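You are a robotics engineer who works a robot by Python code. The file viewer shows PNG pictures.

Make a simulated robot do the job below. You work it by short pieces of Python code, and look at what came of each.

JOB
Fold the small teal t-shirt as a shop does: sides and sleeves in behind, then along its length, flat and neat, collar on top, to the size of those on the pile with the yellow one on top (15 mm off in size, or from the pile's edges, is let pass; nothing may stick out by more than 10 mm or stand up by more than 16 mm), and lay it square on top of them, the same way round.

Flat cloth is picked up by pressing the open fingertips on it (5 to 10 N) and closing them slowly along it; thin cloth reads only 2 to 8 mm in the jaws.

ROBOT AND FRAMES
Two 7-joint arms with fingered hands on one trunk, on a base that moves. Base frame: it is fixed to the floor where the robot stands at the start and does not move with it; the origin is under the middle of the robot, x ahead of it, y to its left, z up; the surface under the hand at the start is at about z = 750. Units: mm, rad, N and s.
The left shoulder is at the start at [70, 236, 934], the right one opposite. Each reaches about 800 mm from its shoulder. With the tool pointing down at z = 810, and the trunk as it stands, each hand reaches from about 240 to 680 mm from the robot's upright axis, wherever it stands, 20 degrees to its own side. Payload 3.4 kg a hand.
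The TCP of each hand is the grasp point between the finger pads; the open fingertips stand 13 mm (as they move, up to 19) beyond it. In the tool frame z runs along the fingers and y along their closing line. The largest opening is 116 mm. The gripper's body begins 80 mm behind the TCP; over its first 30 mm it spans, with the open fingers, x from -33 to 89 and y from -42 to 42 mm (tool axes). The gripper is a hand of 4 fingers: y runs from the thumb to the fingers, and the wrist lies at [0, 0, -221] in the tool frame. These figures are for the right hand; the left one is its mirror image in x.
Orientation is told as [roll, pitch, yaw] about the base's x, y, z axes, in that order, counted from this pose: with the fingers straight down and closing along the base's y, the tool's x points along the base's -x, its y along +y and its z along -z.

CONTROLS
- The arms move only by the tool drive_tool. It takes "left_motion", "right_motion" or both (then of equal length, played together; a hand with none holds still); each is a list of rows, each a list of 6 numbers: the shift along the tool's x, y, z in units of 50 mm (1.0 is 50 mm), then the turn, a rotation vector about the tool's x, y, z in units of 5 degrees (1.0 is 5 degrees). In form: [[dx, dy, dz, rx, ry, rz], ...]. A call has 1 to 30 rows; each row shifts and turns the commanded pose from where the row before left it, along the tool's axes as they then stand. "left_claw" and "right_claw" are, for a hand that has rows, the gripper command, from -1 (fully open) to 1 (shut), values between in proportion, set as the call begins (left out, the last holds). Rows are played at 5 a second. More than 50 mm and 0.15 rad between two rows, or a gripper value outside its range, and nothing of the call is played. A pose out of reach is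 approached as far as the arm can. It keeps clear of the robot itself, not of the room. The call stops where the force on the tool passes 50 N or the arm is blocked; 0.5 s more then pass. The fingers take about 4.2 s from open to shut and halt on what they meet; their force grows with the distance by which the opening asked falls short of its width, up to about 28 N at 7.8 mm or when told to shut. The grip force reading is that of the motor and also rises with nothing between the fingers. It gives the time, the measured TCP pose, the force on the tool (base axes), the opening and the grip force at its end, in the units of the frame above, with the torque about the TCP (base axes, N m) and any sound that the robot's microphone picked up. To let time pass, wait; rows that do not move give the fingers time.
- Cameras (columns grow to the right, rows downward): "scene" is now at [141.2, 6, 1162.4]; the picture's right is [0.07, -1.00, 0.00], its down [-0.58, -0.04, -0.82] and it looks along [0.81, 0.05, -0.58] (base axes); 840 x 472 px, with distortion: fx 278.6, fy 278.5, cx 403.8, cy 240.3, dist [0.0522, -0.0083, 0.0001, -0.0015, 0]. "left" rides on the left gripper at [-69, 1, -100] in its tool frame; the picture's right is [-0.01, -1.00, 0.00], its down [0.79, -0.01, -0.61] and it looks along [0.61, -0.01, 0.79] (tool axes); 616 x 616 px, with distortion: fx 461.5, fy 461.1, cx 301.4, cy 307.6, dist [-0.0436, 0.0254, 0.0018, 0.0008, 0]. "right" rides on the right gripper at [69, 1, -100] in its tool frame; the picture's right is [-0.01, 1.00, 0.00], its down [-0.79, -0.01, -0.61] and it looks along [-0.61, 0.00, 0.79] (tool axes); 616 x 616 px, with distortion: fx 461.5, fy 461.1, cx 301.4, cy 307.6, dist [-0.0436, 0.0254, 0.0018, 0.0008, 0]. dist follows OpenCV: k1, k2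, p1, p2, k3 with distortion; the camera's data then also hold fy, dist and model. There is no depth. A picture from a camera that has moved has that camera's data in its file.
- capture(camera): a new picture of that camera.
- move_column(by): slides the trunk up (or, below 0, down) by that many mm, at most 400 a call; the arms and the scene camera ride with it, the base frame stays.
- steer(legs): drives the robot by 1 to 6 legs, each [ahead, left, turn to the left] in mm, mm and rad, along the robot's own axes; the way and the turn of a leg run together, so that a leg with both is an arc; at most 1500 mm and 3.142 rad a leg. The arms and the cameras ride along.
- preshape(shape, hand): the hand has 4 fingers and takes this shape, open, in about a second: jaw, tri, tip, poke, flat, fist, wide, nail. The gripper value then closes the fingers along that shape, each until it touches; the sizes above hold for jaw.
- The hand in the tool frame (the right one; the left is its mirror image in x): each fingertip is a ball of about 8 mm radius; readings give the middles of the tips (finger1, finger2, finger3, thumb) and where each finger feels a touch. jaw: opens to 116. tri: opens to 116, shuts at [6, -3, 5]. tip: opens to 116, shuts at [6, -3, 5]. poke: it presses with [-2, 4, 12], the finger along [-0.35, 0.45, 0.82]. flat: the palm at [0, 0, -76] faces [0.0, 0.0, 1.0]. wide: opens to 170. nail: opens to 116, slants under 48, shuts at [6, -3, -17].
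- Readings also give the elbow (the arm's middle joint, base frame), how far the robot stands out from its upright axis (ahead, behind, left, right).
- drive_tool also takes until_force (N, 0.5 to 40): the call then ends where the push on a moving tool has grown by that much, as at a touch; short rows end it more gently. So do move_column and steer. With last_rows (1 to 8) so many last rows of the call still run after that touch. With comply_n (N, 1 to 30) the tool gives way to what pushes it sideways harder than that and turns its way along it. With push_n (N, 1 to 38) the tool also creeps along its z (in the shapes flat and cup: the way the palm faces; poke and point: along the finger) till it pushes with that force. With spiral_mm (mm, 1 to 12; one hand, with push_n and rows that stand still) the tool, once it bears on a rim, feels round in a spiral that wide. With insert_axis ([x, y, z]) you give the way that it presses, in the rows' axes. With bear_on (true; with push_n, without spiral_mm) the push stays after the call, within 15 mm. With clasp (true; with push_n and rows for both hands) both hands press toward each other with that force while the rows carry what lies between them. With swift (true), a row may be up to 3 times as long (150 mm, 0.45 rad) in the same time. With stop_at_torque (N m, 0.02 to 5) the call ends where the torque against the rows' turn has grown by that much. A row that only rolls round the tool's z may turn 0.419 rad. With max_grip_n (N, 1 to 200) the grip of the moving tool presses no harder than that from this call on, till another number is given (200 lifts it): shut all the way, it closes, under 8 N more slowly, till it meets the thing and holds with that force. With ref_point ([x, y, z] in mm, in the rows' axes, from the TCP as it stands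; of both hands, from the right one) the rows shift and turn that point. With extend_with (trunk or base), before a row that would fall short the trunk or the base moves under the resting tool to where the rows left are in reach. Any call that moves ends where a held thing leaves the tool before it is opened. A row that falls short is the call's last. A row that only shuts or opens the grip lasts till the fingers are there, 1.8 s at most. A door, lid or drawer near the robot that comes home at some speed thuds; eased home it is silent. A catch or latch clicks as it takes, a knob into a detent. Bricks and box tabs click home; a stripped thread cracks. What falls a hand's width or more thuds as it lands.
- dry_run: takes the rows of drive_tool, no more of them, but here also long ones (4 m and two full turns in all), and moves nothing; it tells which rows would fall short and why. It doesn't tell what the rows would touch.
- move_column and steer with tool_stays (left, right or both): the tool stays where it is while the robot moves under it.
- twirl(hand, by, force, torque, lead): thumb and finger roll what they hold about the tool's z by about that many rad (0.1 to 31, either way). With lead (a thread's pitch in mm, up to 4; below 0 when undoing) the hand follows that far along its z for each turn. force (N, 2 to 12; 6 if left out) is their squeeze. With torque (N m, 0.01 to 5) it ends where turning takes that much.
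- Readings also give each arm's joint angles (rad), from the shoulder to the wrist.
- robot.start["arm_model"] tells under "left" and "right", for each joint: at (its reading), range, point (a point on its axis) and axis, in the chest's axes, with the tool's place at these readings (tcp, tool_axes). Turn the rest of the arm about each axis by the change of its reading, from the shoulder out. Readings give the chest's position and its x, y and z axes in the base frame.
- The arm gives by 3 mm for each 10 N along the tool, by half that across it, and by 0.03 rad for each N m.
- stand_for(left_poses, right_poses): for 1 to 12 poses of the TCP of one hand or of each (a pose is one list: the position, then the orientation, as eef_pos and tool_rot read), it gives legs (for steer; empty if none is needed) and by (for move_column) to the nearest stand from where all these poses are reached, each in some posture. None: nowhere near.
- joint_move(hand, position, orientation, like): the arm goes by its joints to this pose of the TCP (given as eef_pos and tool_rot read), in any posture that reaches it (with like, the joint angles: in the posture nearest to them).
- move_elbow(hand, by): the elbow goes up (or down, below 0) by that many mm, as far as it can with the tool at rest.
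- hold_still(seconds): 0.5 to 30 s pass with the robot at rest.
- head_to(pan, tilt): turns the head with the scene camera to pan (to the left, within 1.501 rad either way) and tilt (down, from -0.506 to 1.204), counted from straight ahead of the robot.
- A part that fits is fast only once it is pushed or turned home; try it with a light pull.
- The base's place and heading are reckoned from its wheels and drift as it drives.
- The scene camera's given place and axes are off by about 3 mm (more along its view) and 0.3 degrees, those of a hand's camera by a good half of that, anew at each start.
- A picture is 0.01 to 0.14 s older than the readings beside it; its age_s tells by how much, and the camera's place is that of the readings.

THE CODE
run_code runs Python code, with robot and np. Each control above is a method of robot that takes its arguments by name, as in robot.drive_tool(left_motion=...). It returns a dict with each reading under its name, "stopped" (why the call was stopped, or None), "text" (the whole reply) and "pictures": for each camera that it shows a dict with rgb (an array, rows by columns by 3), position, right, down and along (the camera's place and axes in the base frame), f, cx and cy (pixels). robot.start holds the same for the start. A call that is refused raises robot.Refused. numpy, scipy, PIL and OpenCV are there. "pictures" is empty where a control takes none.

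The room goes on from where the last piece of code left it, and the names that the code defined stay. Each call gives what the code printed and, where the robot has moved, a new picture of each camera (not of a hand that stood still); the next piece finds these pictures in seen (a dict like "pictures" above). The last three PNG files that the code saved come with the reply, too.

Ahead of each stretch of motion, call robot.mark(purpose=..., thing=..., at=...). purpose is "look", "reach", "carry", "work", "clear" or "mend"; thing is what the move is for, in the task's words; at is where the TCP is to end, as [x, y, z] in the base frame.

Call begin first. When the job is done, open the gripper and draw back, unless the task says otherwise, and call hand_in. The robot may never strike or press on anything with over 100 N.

Request:
begin()

```text
The code runs in /workdir/runs/start0.
time: 0.0
left_eef_pos: [470.5, 178.4, 1058.9]
left_tool_rot: [0.0, -0.002, -0.002]
left_contact_force: [0.0, 0.0, 0.0]
left_torque: [0.0, 0.0, 0.0]
left_width: 116.0
left_grasp_force: 0.0
left_shape: jaw
left_fingertips: [[-18.6, 65.5, 4.7], [19.6, 65.9, 5.1], [18.9, -66.3, 6.1], [-19.5, -66.3, 5.1]]
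left_joint angles: [2.656, 0.295, -2.33, 1.03, -0.578, 1.894, -1.084]
left_elbow: [212.0, 296.0, 1162.0]
right_eef_pos: [541.0, -165.6, 1028.8]
right_tool_rot: [0.0, 0.0, 0.0]
right_contact_force: [0.0, 0.0, 0.0]
right_torque: [0.0, 0.0, 0.0]
right_width: 116.0
right_grasp_force: 0.0
right_shape: jaw
right_fingertips: [[18.6, 65.6, 4.8], [-19.3, 66.0, 5.0], [-19.3, -65.7, 5.2], [18.3, -66.5, 4.9]]
right_joint angles: [2.403, 0.068, -2.456, 0.578, 2.62, -1.927, -1.26]
right_elbow: [271.0, -237.0, 1122.0]
trunk travel left (down, up): [-441.0, 499.0]
robot x, y, heading: [-2.6, -2.1, -0.001]
stands out: [580.0, 260.0, 370.0, 310.0]
chest position: [2.7, 0.2, 933.8]
chest axes: [[1.0, 0.0, -0.0029], [0.0, 1.0, -0.0002], [0.0029, 0.0002, 1.0]]
head pan, tilt: [0.066, 0.614]
at 0 s; pictures: scene, right, left
```

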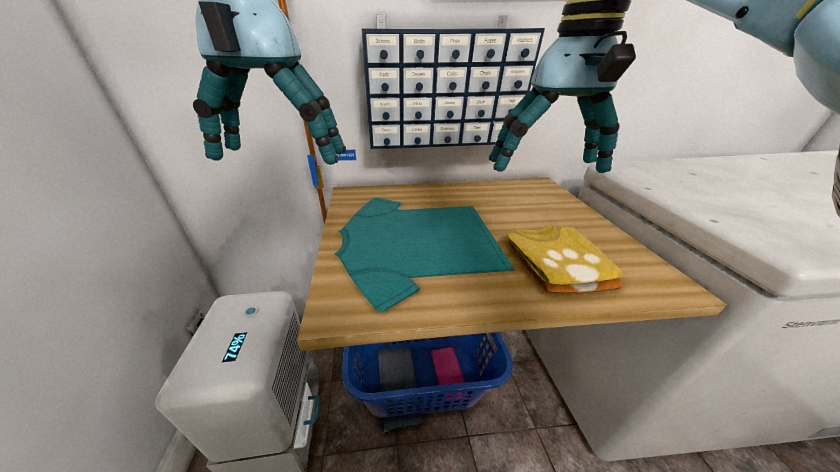

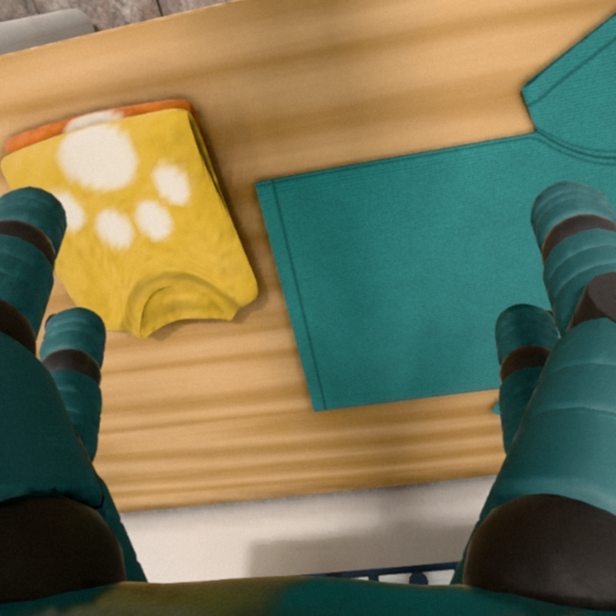

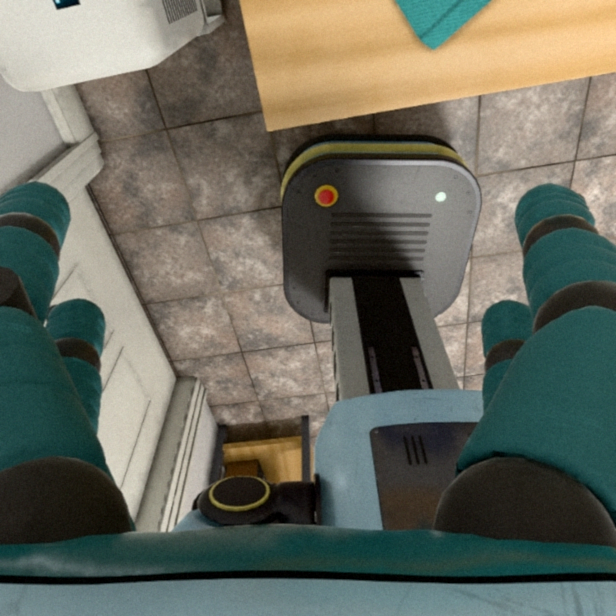

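```python
import cv2, json
from PIL import Image
st=robot.start
print(st.keys())
for k,v in st['pictures'].items():
    print(k,{a:(b if a!='rgb' else b.shape) for a,b in v.items()})
print(st['arm_model'])
P0=st['pictures']
im=Image.fromarray(P0['scene']['rgb']).crop((280,160,740,360)).resize((1840,800),Image.LANCZOS); im.save('s0.png')
Image.fromarray(P0['right']['rgb']).resize((1232,1232),Image.LANCZOS).save('r0.png')
```

```text
dict_keys(['stopped', 'text', 'time', 'left_eef_pos', 'left_tool_rot', 'left_contact_force', 'left_torque', 'left_width', 'left_grasp_force', 'left_shape', 'left_fingertips', 'left_joint angles', 'left_elbow', 'right_eef_pos', 'right_tool_rot', 'right_contact_force', 'right_torque', 'right_width', 'right_grasp_force', 'right_shape', 'right_fingertips', 'right_joint angles', 'right_elbow', 'trunk travel left (down, up)', 'robot x, y, heading', 'stands out', 'chest position', 'chest axes', 'head pan, tilt', 'pictures', 'arm_model'])
scene {'position': array([ 141.2,    6. , 1162.4]), 'right': array([ 0.0656, -0.9978,  0.    ]), 'down': array([-0.5779, -0.038 , -0.8153]), 'along': array([ 0.8135,  0.0535, -0.5791]), 'f': 278.6, 'cx': 403.8, 'cy': 240.3, 'fy': 278.5, 'dist': array([ 0.0522, -0.0083,  0.0001, -0.0015,  0.    ]), 'model': 'radial', 'age_s': 0.045, 'rgb': (472, 840, 3)}
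right {'position': array([ 473. , -164.2, 1129.3]), 'right': array([0.0089, 1.    , 0.0018]), 'down': array([ 0.7947, -0.0082,  0.607 ]), 'along': array([ 0.6069, -0.0039, -0.7947]), 'f': 461.5, 'cx': 301.4, 'cy': 307.6, 'fy': 461.1, 'dist': array([-0.0436,  0.0254,  0.0018,  0.0008,  0.    ]), 'model': 'radial', 'age_s': 0.025, 'rgb': (616, 616, 3)}
left {'position': array([ 539.1,  179.1, 1160.4]), 'right': array([ 0.007 , -1.    , -0.0012]), 'down': array([-0.7953, -0.0062,  0.6061]), 'along': array([-0.6061, -0.0033, -0.7954]), 'f': 461.5, 'cx': 301.4, 'cy': 307.6, 'fy': 461.1, 'dist': array([-0.0436,  0.0254,  0.0018,  0.0008,  0.    ]), 'model': 'radial', 'age_s': 0.043, 'rgb': (616, 616, 3)}
{'left': {'at': [2.65657, 0.29566, -2.32984, 1.0294, -0.57735, 1.89421, -1.08367], 'range': [[-1.15192, 2.96706], [-0.40143, 2.56563], [-2.56563, 2.56563], [0.03491, 2.51327], [-2.86234, 2.86234], [-2.00713, 2.00713], [-3.00197, 3.00197]], 'point': [[67.3, 169.0, 0.3], [67.3, 235.9, 0.3], [103.7, 259.8, 69.9], [208.9, 295.7, 228.4], [290.4, 269.9, 282.6], [462.8, 178.1, 349.4], [463.2, 178.1, 294.4]], 'axis': [[0.0, -1.0, -0.0002], [-0.886, -0.0001, 0.4637], [-0.4436, -0.2912, -0.8476], [0.5498, 0.6584, -0.5139], [-0.8351, 0.4447, -0.3237], [0.4691, 0.8831, 0.003], [-0.0069, 0.0002, 1.0]], 'slides': [False, False, False, False, False, False, False], 'tcp': [464.3, 178.0, 128.0], 'tool_axes': [[-1.0, 0.0011, -0.0069], [0.0011, 1.0, -0.0002], [0.0069, -0.0002, -1.0]]}, 'right': {'at': [2.40367, 0.06877, -2.45585, 0.57718, 2.62061, -1.92702, -1.26013], 'range': [[-1.15192, 2.96706], [-0.40143, 2.56563], [-2.56563, 2.56563], [0.03491, 2.51327], [-2.86234, 2.86234], [-2.00713, 2.00713], [-3.00197, 3.00197]], 'point': [[67.3, -169.4, 0.3], [67.3, -236.3, 0.2], [122.2, -241.9, 61.0],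 [267.6, -237.0, 188.7], [350.0, -225.3, 246.4], [533.6, -166.1, 319.6], [534.0, -166.1, 264.6]], 'axis': [[0.0, -1.0, -0.0002], [0.7418, 0.0001, -0.6706], [0.669, -0.0688, 0.74], [-0.4341, 0.7721, 0.4642], [0.8899, 0.2871, 0.3546], [0.3065, -0.9519, 0.0014], [0.0064, 0.0006, -1.0]], 'slides': [False, False, False, False, False, False, False], 'tcp': [535.0, -166.0, 98.2], 'tool_axes': [[-1.0, -0.0008, -0.0064], [-0.0008, 1.0, 0.0006], [0.0064, 0.0006, -1.0]]}}
at 0 s; pictures: s0.png, r0.png
```

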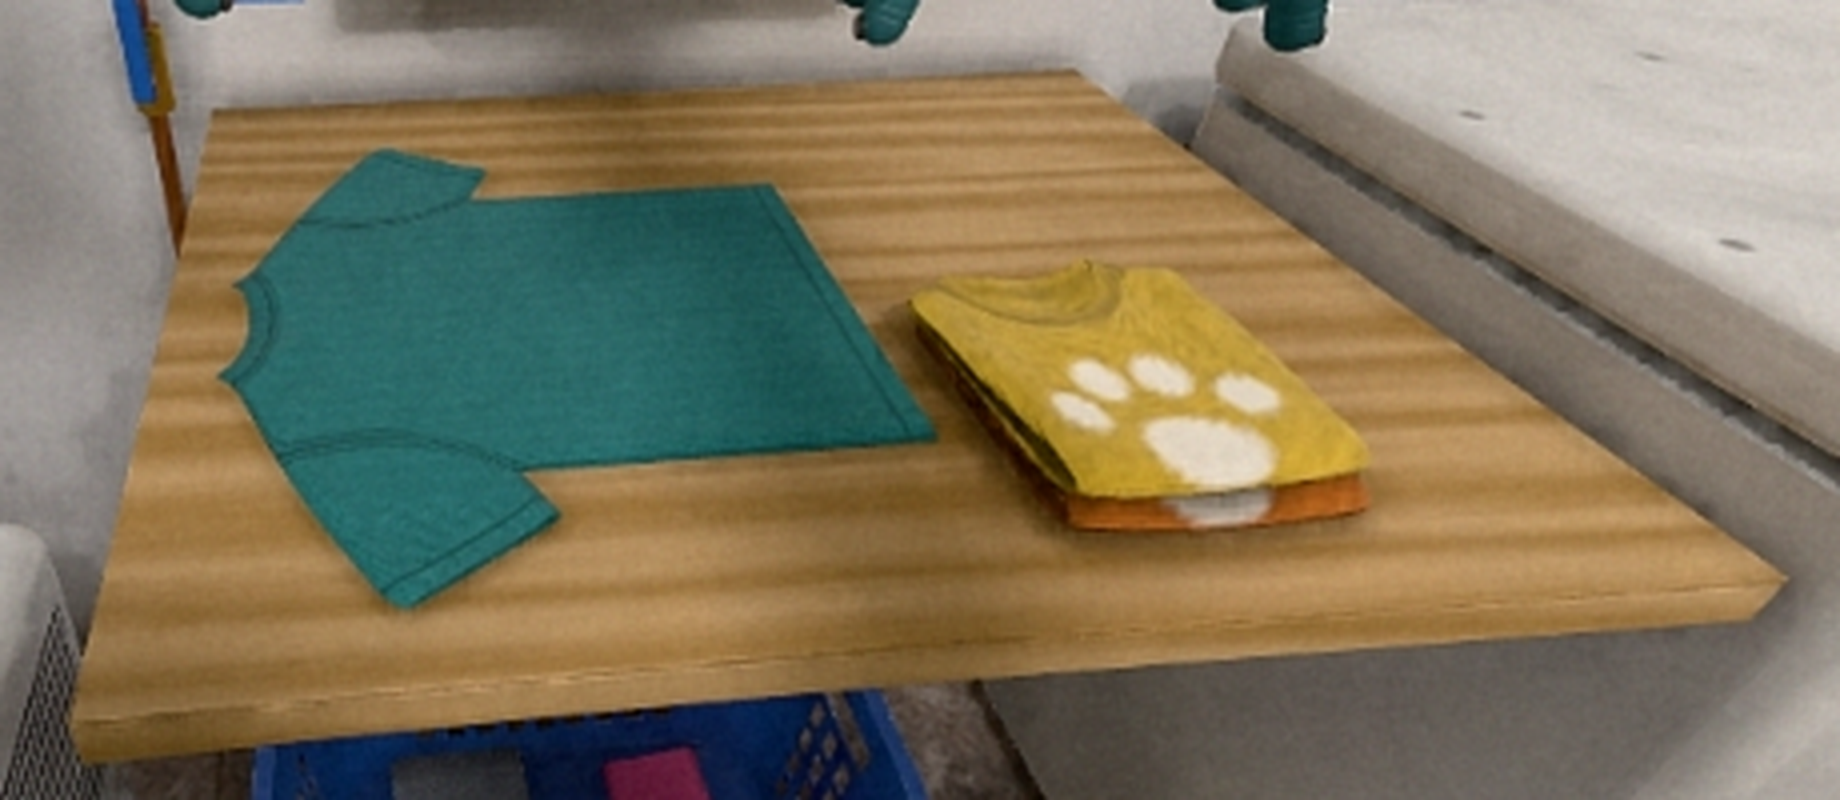

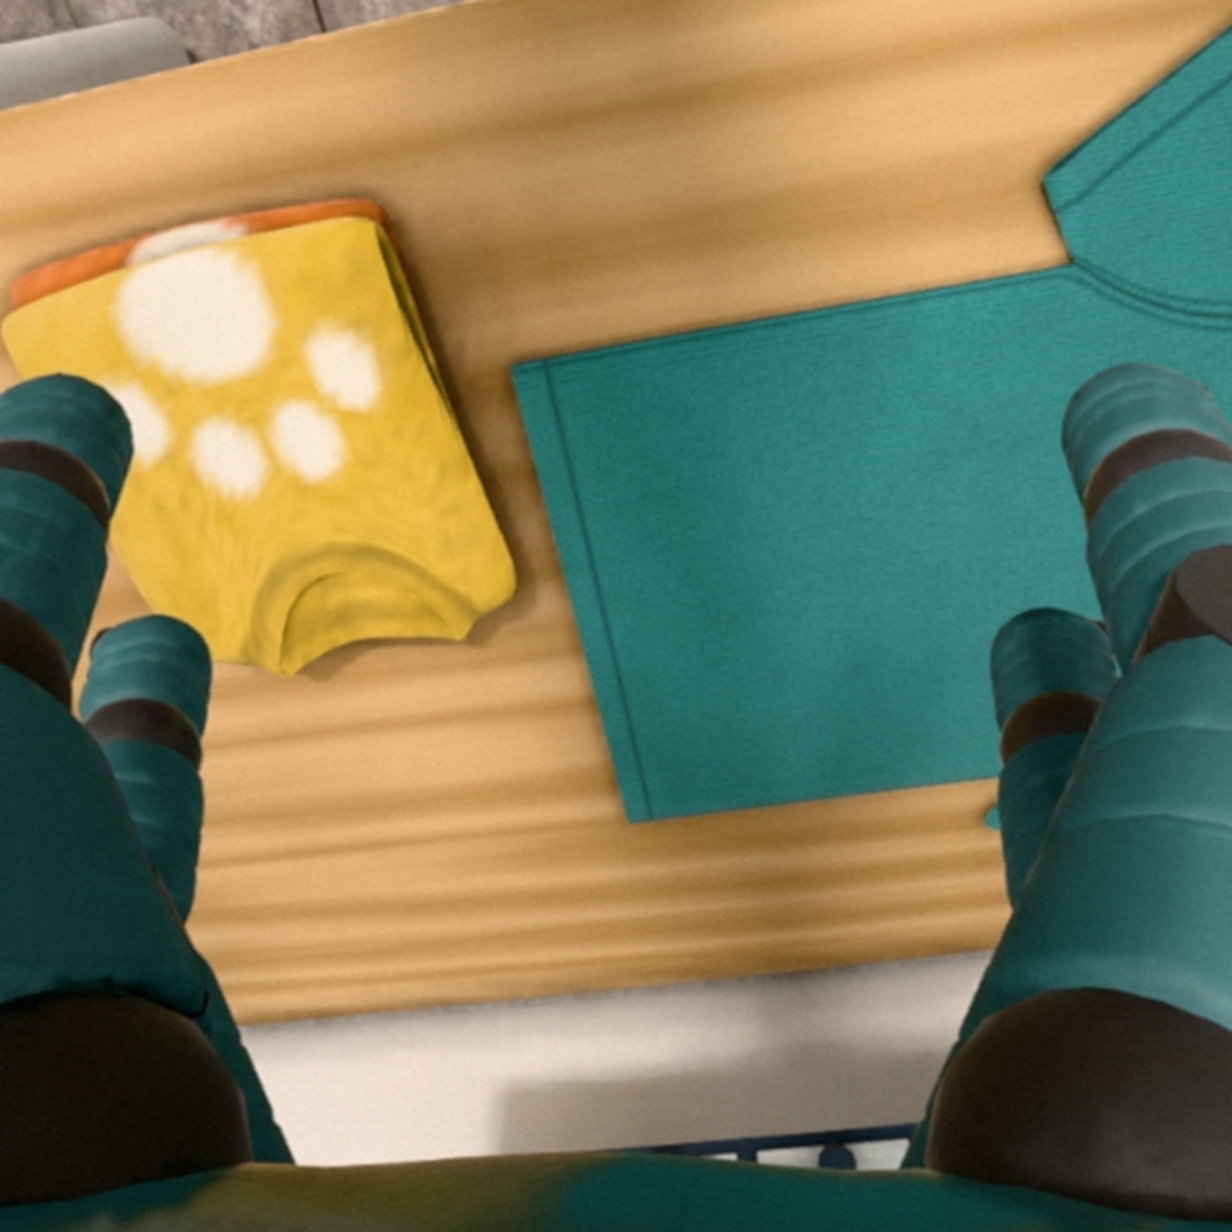

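```python
def K(c): return np.array([[c['f'],0,c['cx']],[0,c.get('fy',c['f']),c['cy']],[0,0,1.]])
def RC(c):
    R=np.array([c['right'],c['down'],c['along']],float)
    U,S,Vt=np.linalg.svd(R); return U@Vt
def ray(c,u,v):
    p=cv2.undistortPointsIter(np.array([[[u,v]]],float),K(c),np.array(c['dist'],float),None,None,(3,50,1e-9))[0,0]
    d=RC(c).T@np.array([p[0],p[1],1.]); return np.array(c['position'],float),d/np.linalg.norm(d)
def onz(c,u,v,z):
    o,d=ray(c,u,v); return o+d*(z-o[2])/d[2]
def proj(c,X):
    X=np.atleast_2d(np.array(X,float)); q=(X-c['position'])@RC(c).T
    x=q[:,0]/q[:,2]; y=q[:,1]/q[:,2]; r2=x*x+y*y; k1,k2,p1,p2,k3=c['dist']
    s=1+k1*r2+k2*r2**2+k3*r2**3
    xd=x*s+2*p1*x*y+p2*(r2+2*x*x); yd=y*s+p1*(r2+2*y*y)+2*p2*x*y
    uv=np.stack([c['f']*xd+c['cx'],c.get('fy',c['f'])*yd+c['cy']],1)
    uv[(q[:,2]<=1)|(r2>4)]=-1000
    return uv
def tri(*obs):
    A=np.zeros((3,3));b=np.zeros(3);rs=[]
    for c,u,v in obs:
        o,d=ray(c,u,v);M=np.eye(3)-np.outer(d,d);A+=M;b+=M@o;rs.append((o,M))
    X=np.linalg.solve(A,b); return X,[round(float(np.linalg.norm(M@(X-o))),1) for o,M in rs]
S=P0['scene'];Rr=P0['right'];Ll=P0['left']
def sp(x,y): return (280+(x+.5)/4-.5,160+(y+.5)/4-.5)
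def rp(x,y): return ((x+.5)/2-.5,(y+.5)/2-.5)
for n,a,b in [('hem near',(937,439),(511,366)),('hem far',(771,184),(629,823)),('sleeve near low',(560,515),(1043,181)),('armpit near',(525,470),(1072,262)),('far sleeve low',(486,171),(984,823)),
   ('collarR',(1089,260),(287,675)),('pile NL',(1070,492),(378,220)),('pile NL bottom',(1069,526),(384,203))]:
    print(n,tri((S,*sp(*a)),(Rr,*rp(*b))))
print(tri((S,*sp(406,609)),(Ll,433,49)), tri((S,*sp(72,720)),(Ll,267,131)))
def ortho(c,z,x0,x1,y0,y1,s=2,grid=50,name=None,pts=None):
    # picture: up = +x, left = +y
    H=int((x1-x0)*s);W=int((y1-y0)*s)
    xs=x1-(np.arange(H)+.5)/s; ys=y1-(np.arange(W)+.5)/s
    X,Y=np.meshgrid(xs,ys,indexing='ij')
    uv=proj(c,np.stack([X.ravel(),Y.ravel(),np.full(X.size,z)],1)).astype(np.float32)
    im=cv2.remap(c['rgb'],uv[:,0].reshape(H,W),uv[:,1].reshape(H,W),cv2.INTER_CUBIC)
    im=np.ascontiguousarray(im)
    if grid:
        ov=im.copy()
        for x in range(int(np.ceil(x0/grid)*grid),int(x1),grid):
            r=int((x1-x)*s);cv2.line(ov,(0,r),(W,r),(255,255,255),1);cv2.putText(im,str(x),(2,r-2),0,0.45,(255,0,0),1);cv2.putText(ov,str(x),(2,r-2),0,0.45,(255,0,0),1)
        for y in range(int(np.ceil(y0/grid)*grid),int(y1),grid):
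            q=int((y1-y)*s);cv2.line(ov,(q,0),(q,H),(255,255,255),1);cv2.putText(im,str(y),(q+2,12),0,0.45,(255,0,0),1);cv2.putText(ov,str(y),(q+2,12),0,0.45,(255,0,0),1)
        im=cv2.addWeighted(im,.7,ov,.3,0)
    if name: Image.fromarray(im).save(name)
    return im
ortho(S,750,350,1080,-500,350,2,name='os.png');ortho(Rr,750,350,1080,-500,350,2,name='or.png');
```

```text
hem near (array([ 626.41149074, -205.66560809,  749.86835827]), [1.2, 1.2])
hem far (array([ 922.46067454, -153.58090358,  750.36727316]), [2.8, 2.8])
sleeve near low (array([551.86227401,   1.94958716, 752.32117194]), [1.9, 1.9])
armpit near (array([581.71229886,  21.06212685, 754.49145004]), [1.7, 1.7])
far sleeve low (array([920.07093591,  66.67196392, 755.40712905]), [2.2, 2.2])
collarR (array([ 775.54486352, -328.61200719,  778.49593091]), [2.8, 2.8])
pile NL (array([ 559.42101006, -246.74688877,  776.50544951]), [0.1, 0.1])
pile NL bottom (array([ 557.5685105 , -249.7314176 ,  756.00295804]), [1.7, 1.7])
(array([485.73536248,  73.11851066, 749.94222943]), [2.2, 2.2]) (array([420.42367831, 206.56222614, 748.75159626]), [2.5, 2.5])
at 0 s; pictures: os.png, or.png
```

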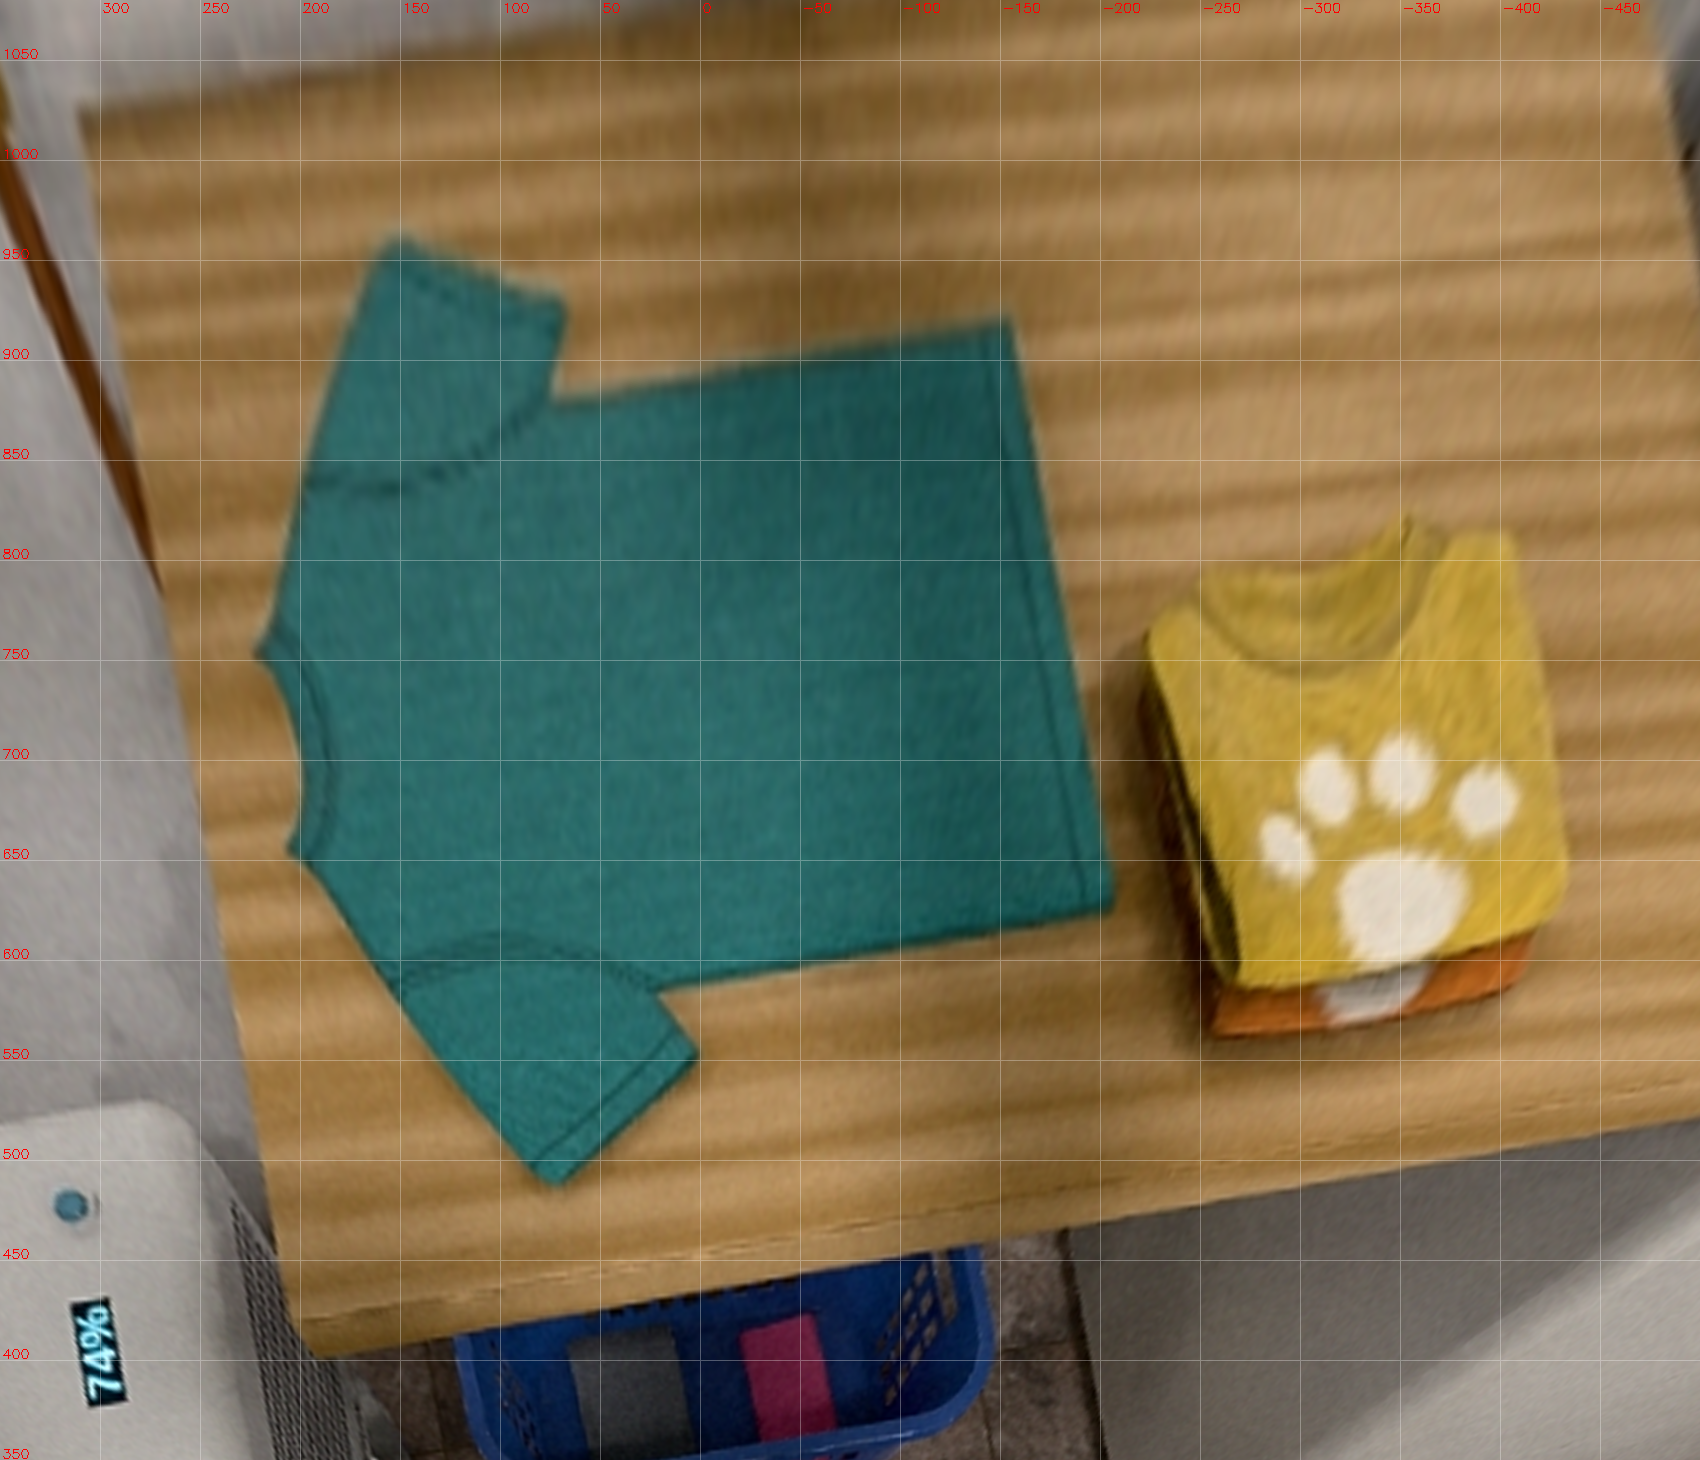

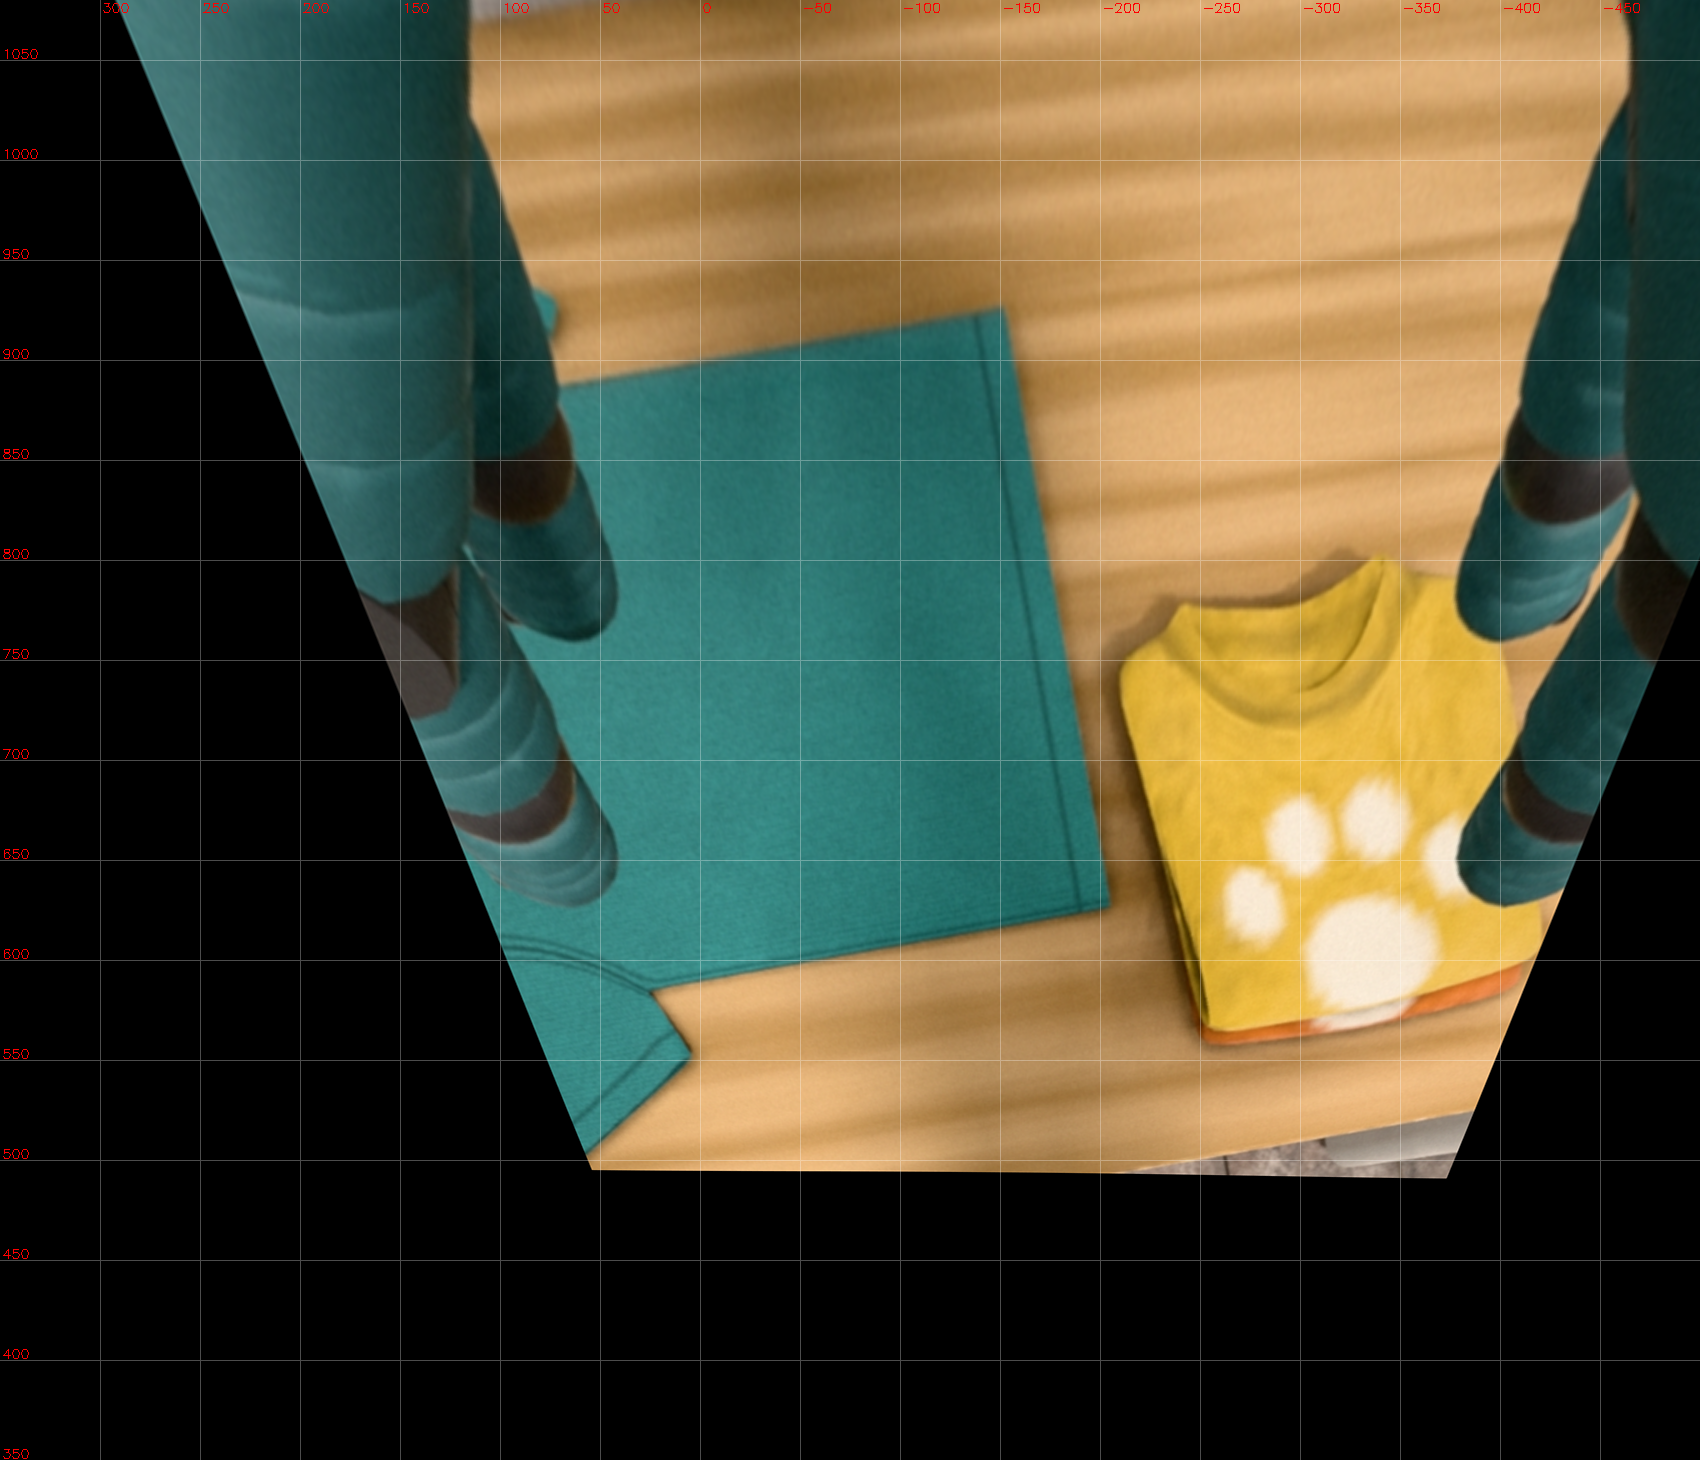

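```python
a=ortho(S,777,520,820,-440,-180,3.5,grid=20);b=ortho(Rr,777,520,820,-440,-180,3.5,grid=20)
Image.fromarray(np.hstack([a,b])).save('pile.png')
Image.fromarray(S['rgb']).crop((495,215,635,305)).resize((1400,900),Image.BICUBIC).save('pz.png')
Image.fromarray(Rr['rgb']).crop((0,80,280,360)).resize((1120,1120),Image.BICUBIC).save('pz2.png')
```

```text
at 0 s; pictures: pile.png, pz.png, pz2.png
```

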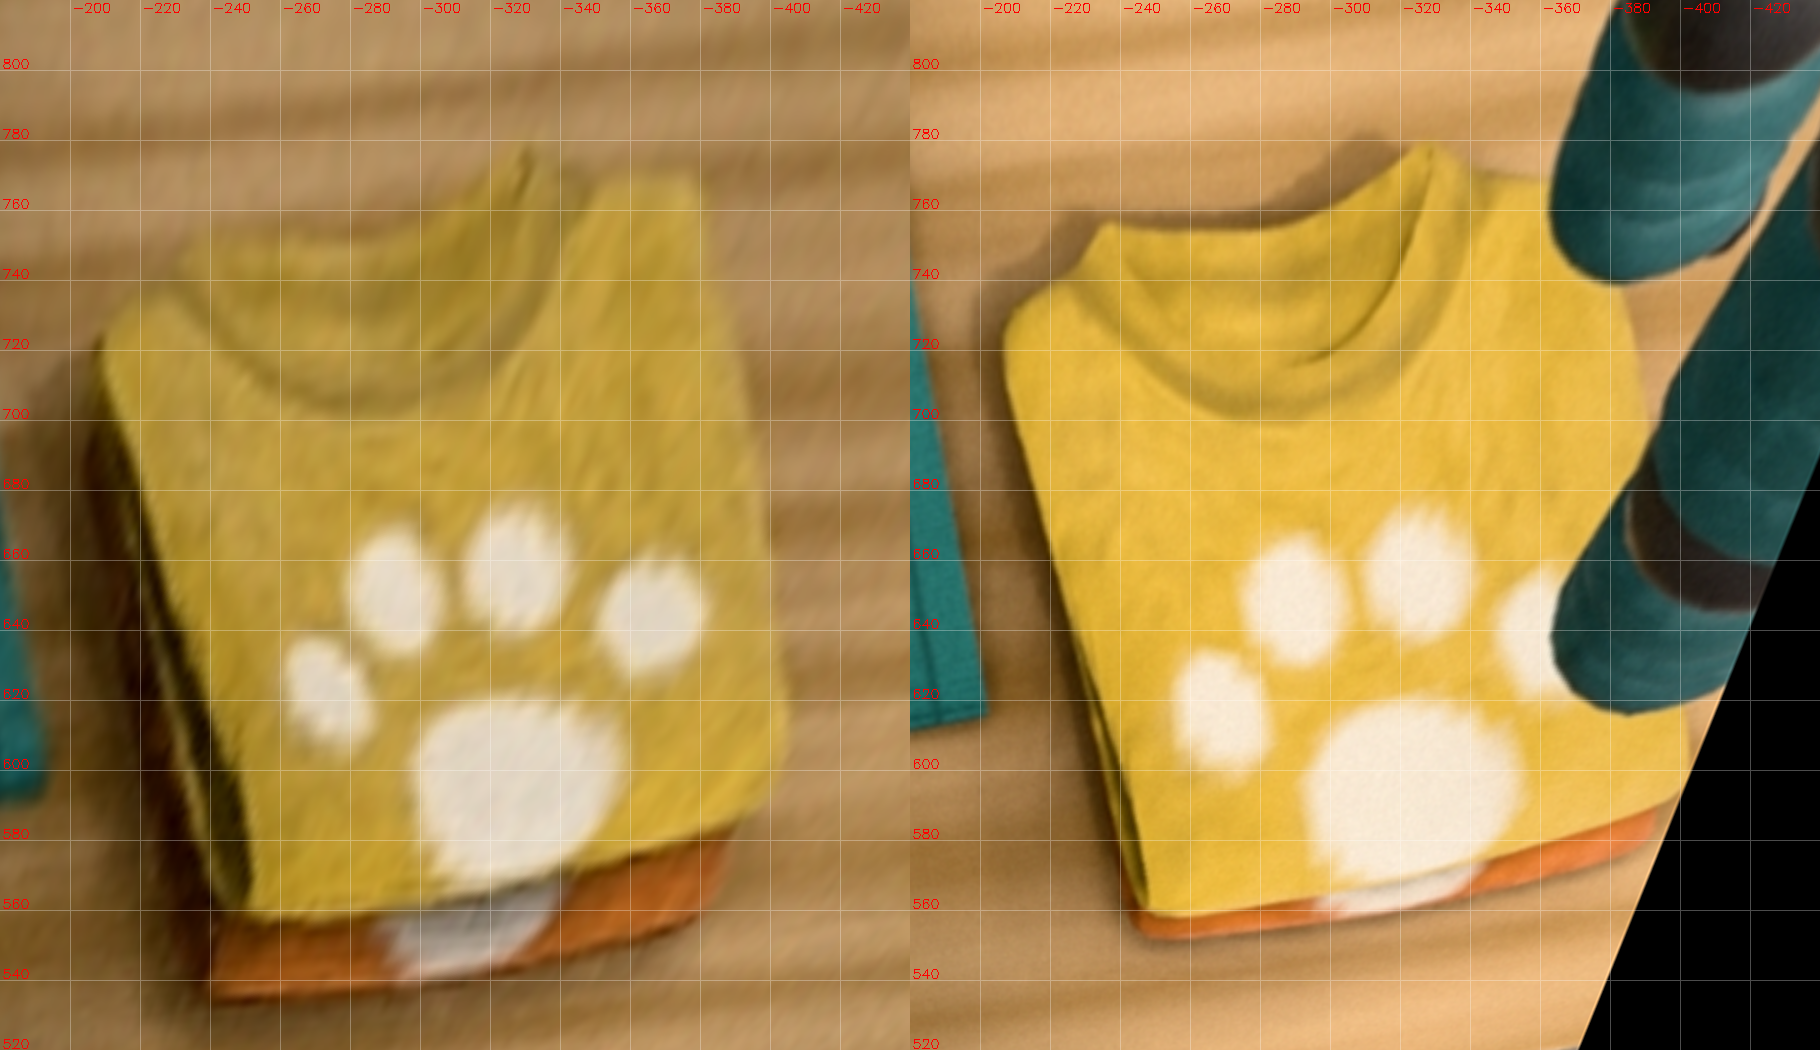

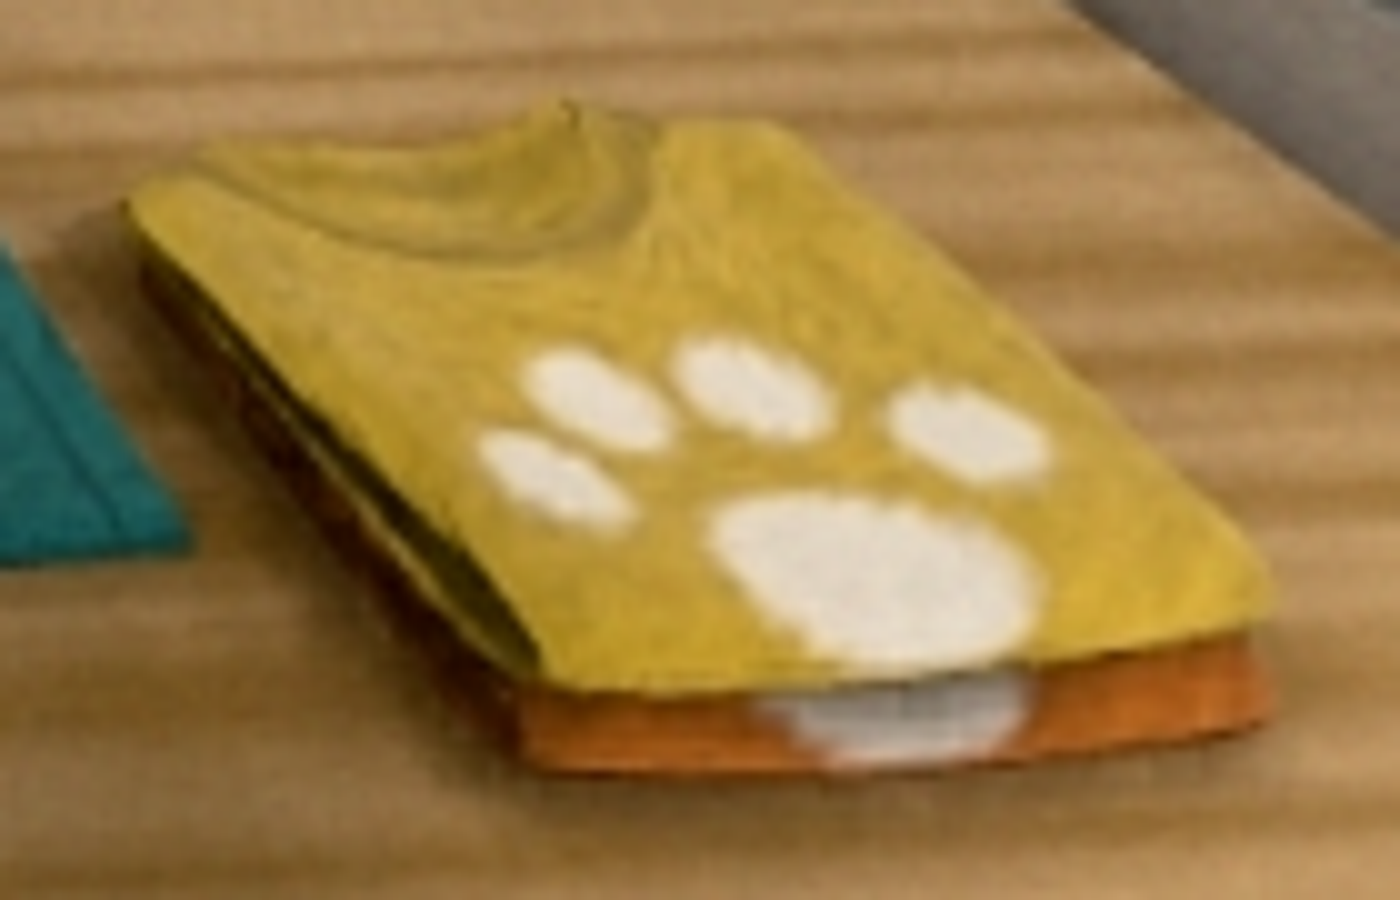

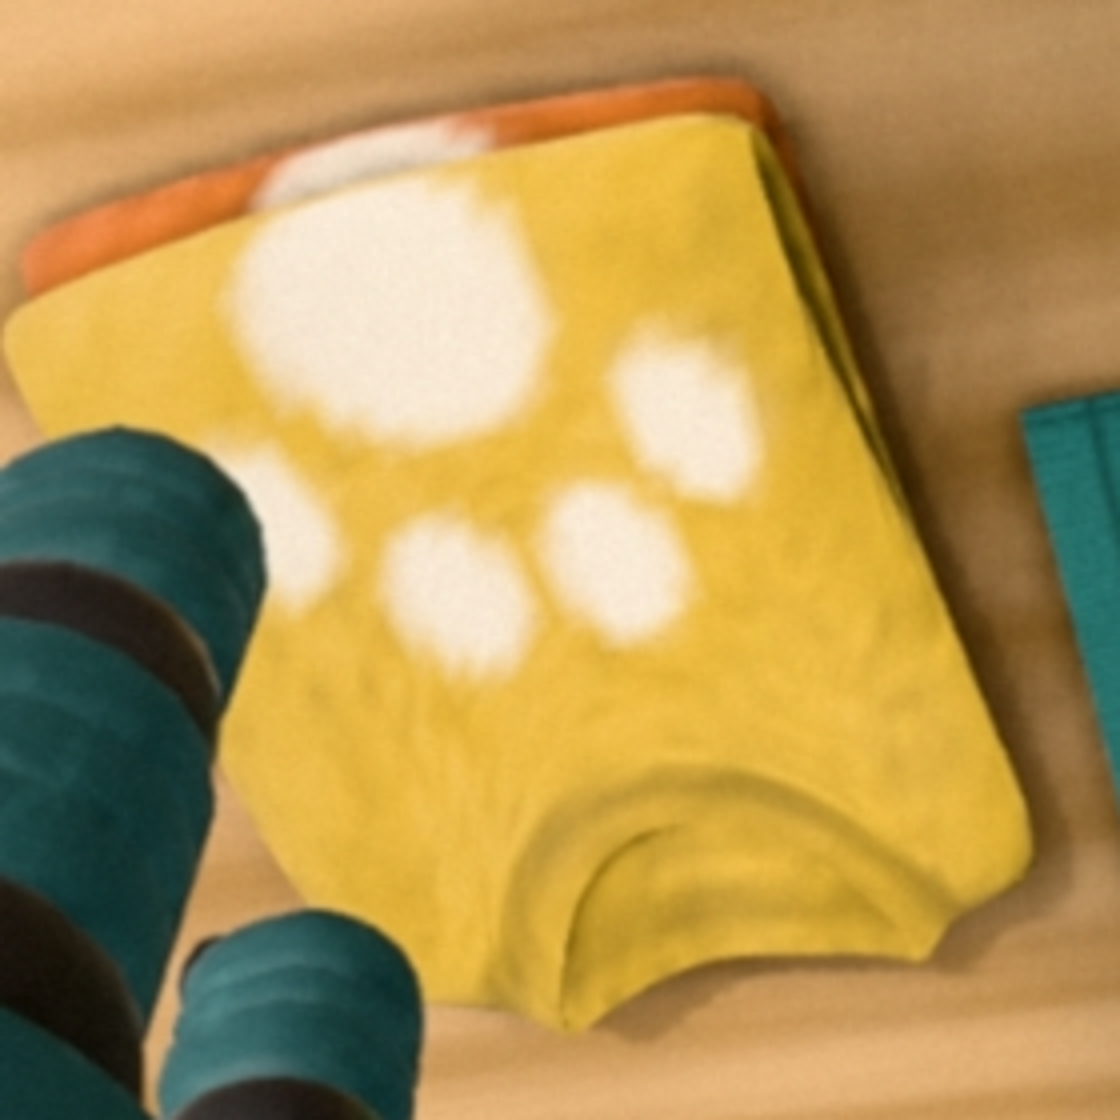

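```python
TH=np.radians(10.0)
U=np.array([np.cos(TH),np.sin(TH),0]);V=np.array([-np.sin(TH),np.cos(TH),0])
def uv(p): p=np.array(p,float); return np.round([p[:2]@U[:2],p[:2]@V[:2]],1)
for z in (150,200,250,300):
    print('base',z,[onz(Ll,*q,z).round()[:2] for q in [(380,136),(283,190),(481,190),(300,316),(455,300),(375,278)]])
print('freezer',uv(onz(S,603,459,0)),uv(onz(S,523,331,0)))
print('basket floor',uv(onz(S,375,417,0)),uv(onz(S,470,408,0)))
for z in (200,250,300): print('rim',z,uv(onz(S,365,396,z)),uv(onz(S,430,392,z)),uv(onz(S,495,384,z)))
print('appl',[uv(onz(Ll,*q,0)) for q in [(222,27),(205,33)]], tri((S,248,441),(Ll,20,88)))
for z in (400,500,550): print(z,[uv(onz(S,*q,z)) for q in [(252,440),(293,297),(157,403)]],[uv(onz(Ll,*q,z)) for q in [(20,88),(145,68)]])
print('table',[uv(onz(S,*sp(*q),750)) for q in [(72,720),(1788,578),(1076,69),(213,110)]])
pts={'hemN':(937,439),'hemF':(771,184),'pitN':(525,470),'pitF':(470,201),'lowN':(560,515),'lowF':(486,171),'tipN':(406,609),'tipF':(383,148),'colN':(219,376),'colF':(233,285),'shN':(281,466),'shF':(298,222)}
for k,q in pts.items(): print(k,uv(onz(S,*sp(*q),751)))
Image.fromarray(S['rgb']).crop((140,270,640,472)).resize((1750,707),Image.BICUBIC).save('floor.png')
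```

```text
base 150 [array([237.,   9.]), array([111., 220.]), array([ 116., -239.]), array([-260.,  179.]), array([-201., -244.]), array([-131.,  -18.])]
base 200 [array([252.,  17.]), array([132., 218.]), array([ 137., -218.]), array([-221.,  179.]), array([-165., -223.]), array([-98.,  -8.])]
base 250 [array([266.,  26.]), array([153., 216.]), array([ 158., -198.]), array([-181.,  179.]), array([-128., -202.]), array([-65.,   2.])]
base 300 [array([281.,  34.]), array([175., 214.]), array([ 179., -177.]), array([-142.,  179.]), array([ -91., -181.]), array([-32.,  12.])]
freezer [ 435.  -724.2] [ 940.7 -693.9]
basket floor [635.8  35.7] [ 627.6 -329.6]
rim 200 [616.5  58. ] [ 605.1 -158.1] [ 608.6 -384.3]
rim 250 [591.8  54. ] [ 580.9 -150.9] [ 584.3 -365.3]
rim 300 [567.  50.] [ 556.8 -143.6] [ 560.  -346.3]
appl [array([480.3, 274.1]), array([475.5, 314.1])] (array([395.70665415, 455.4426573 , 475.36374367]), [100.6, 100.6])
400 [array([453. , 299.2]), array([896.3, 304.3]), array([568.7, 560.9])] [array([484.2, 537.5]), array([476.6, 336.4])]
500 [array([412. , 257.5]), array([797.1, 262. ]), array([512.5, 484.9])] [array([494.5, 477.7]), array([487.8, 303.1])]
550 [array([391.4, 236.7]), array([747.5, 240.8]), array([484.4, 446.9])] [array([499.6, 447.8]), array([493.4, 286.4])]
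table [array([449.2, 127.5]), array([ 447.7, -658.2]), array([1060.7, -656.8]), array([1060.6,  128.1])]
hemN [ 579.1 -311.4]
hemF [ 876.3 -311.7]
pitN [578.3 -81.8]
pitF [875.3 -78.8]
lowN [543.2 -95.3]
lowF [921.9 -95.6]
tipN [491.  -14.4]
tipF [970.7 -16.1]
colN [679.3  88.6]
colF [778.1  88.5]
shN [596.   48.3]
shF [857.5  48.5]
at 0 s; pictures: floor.png
```

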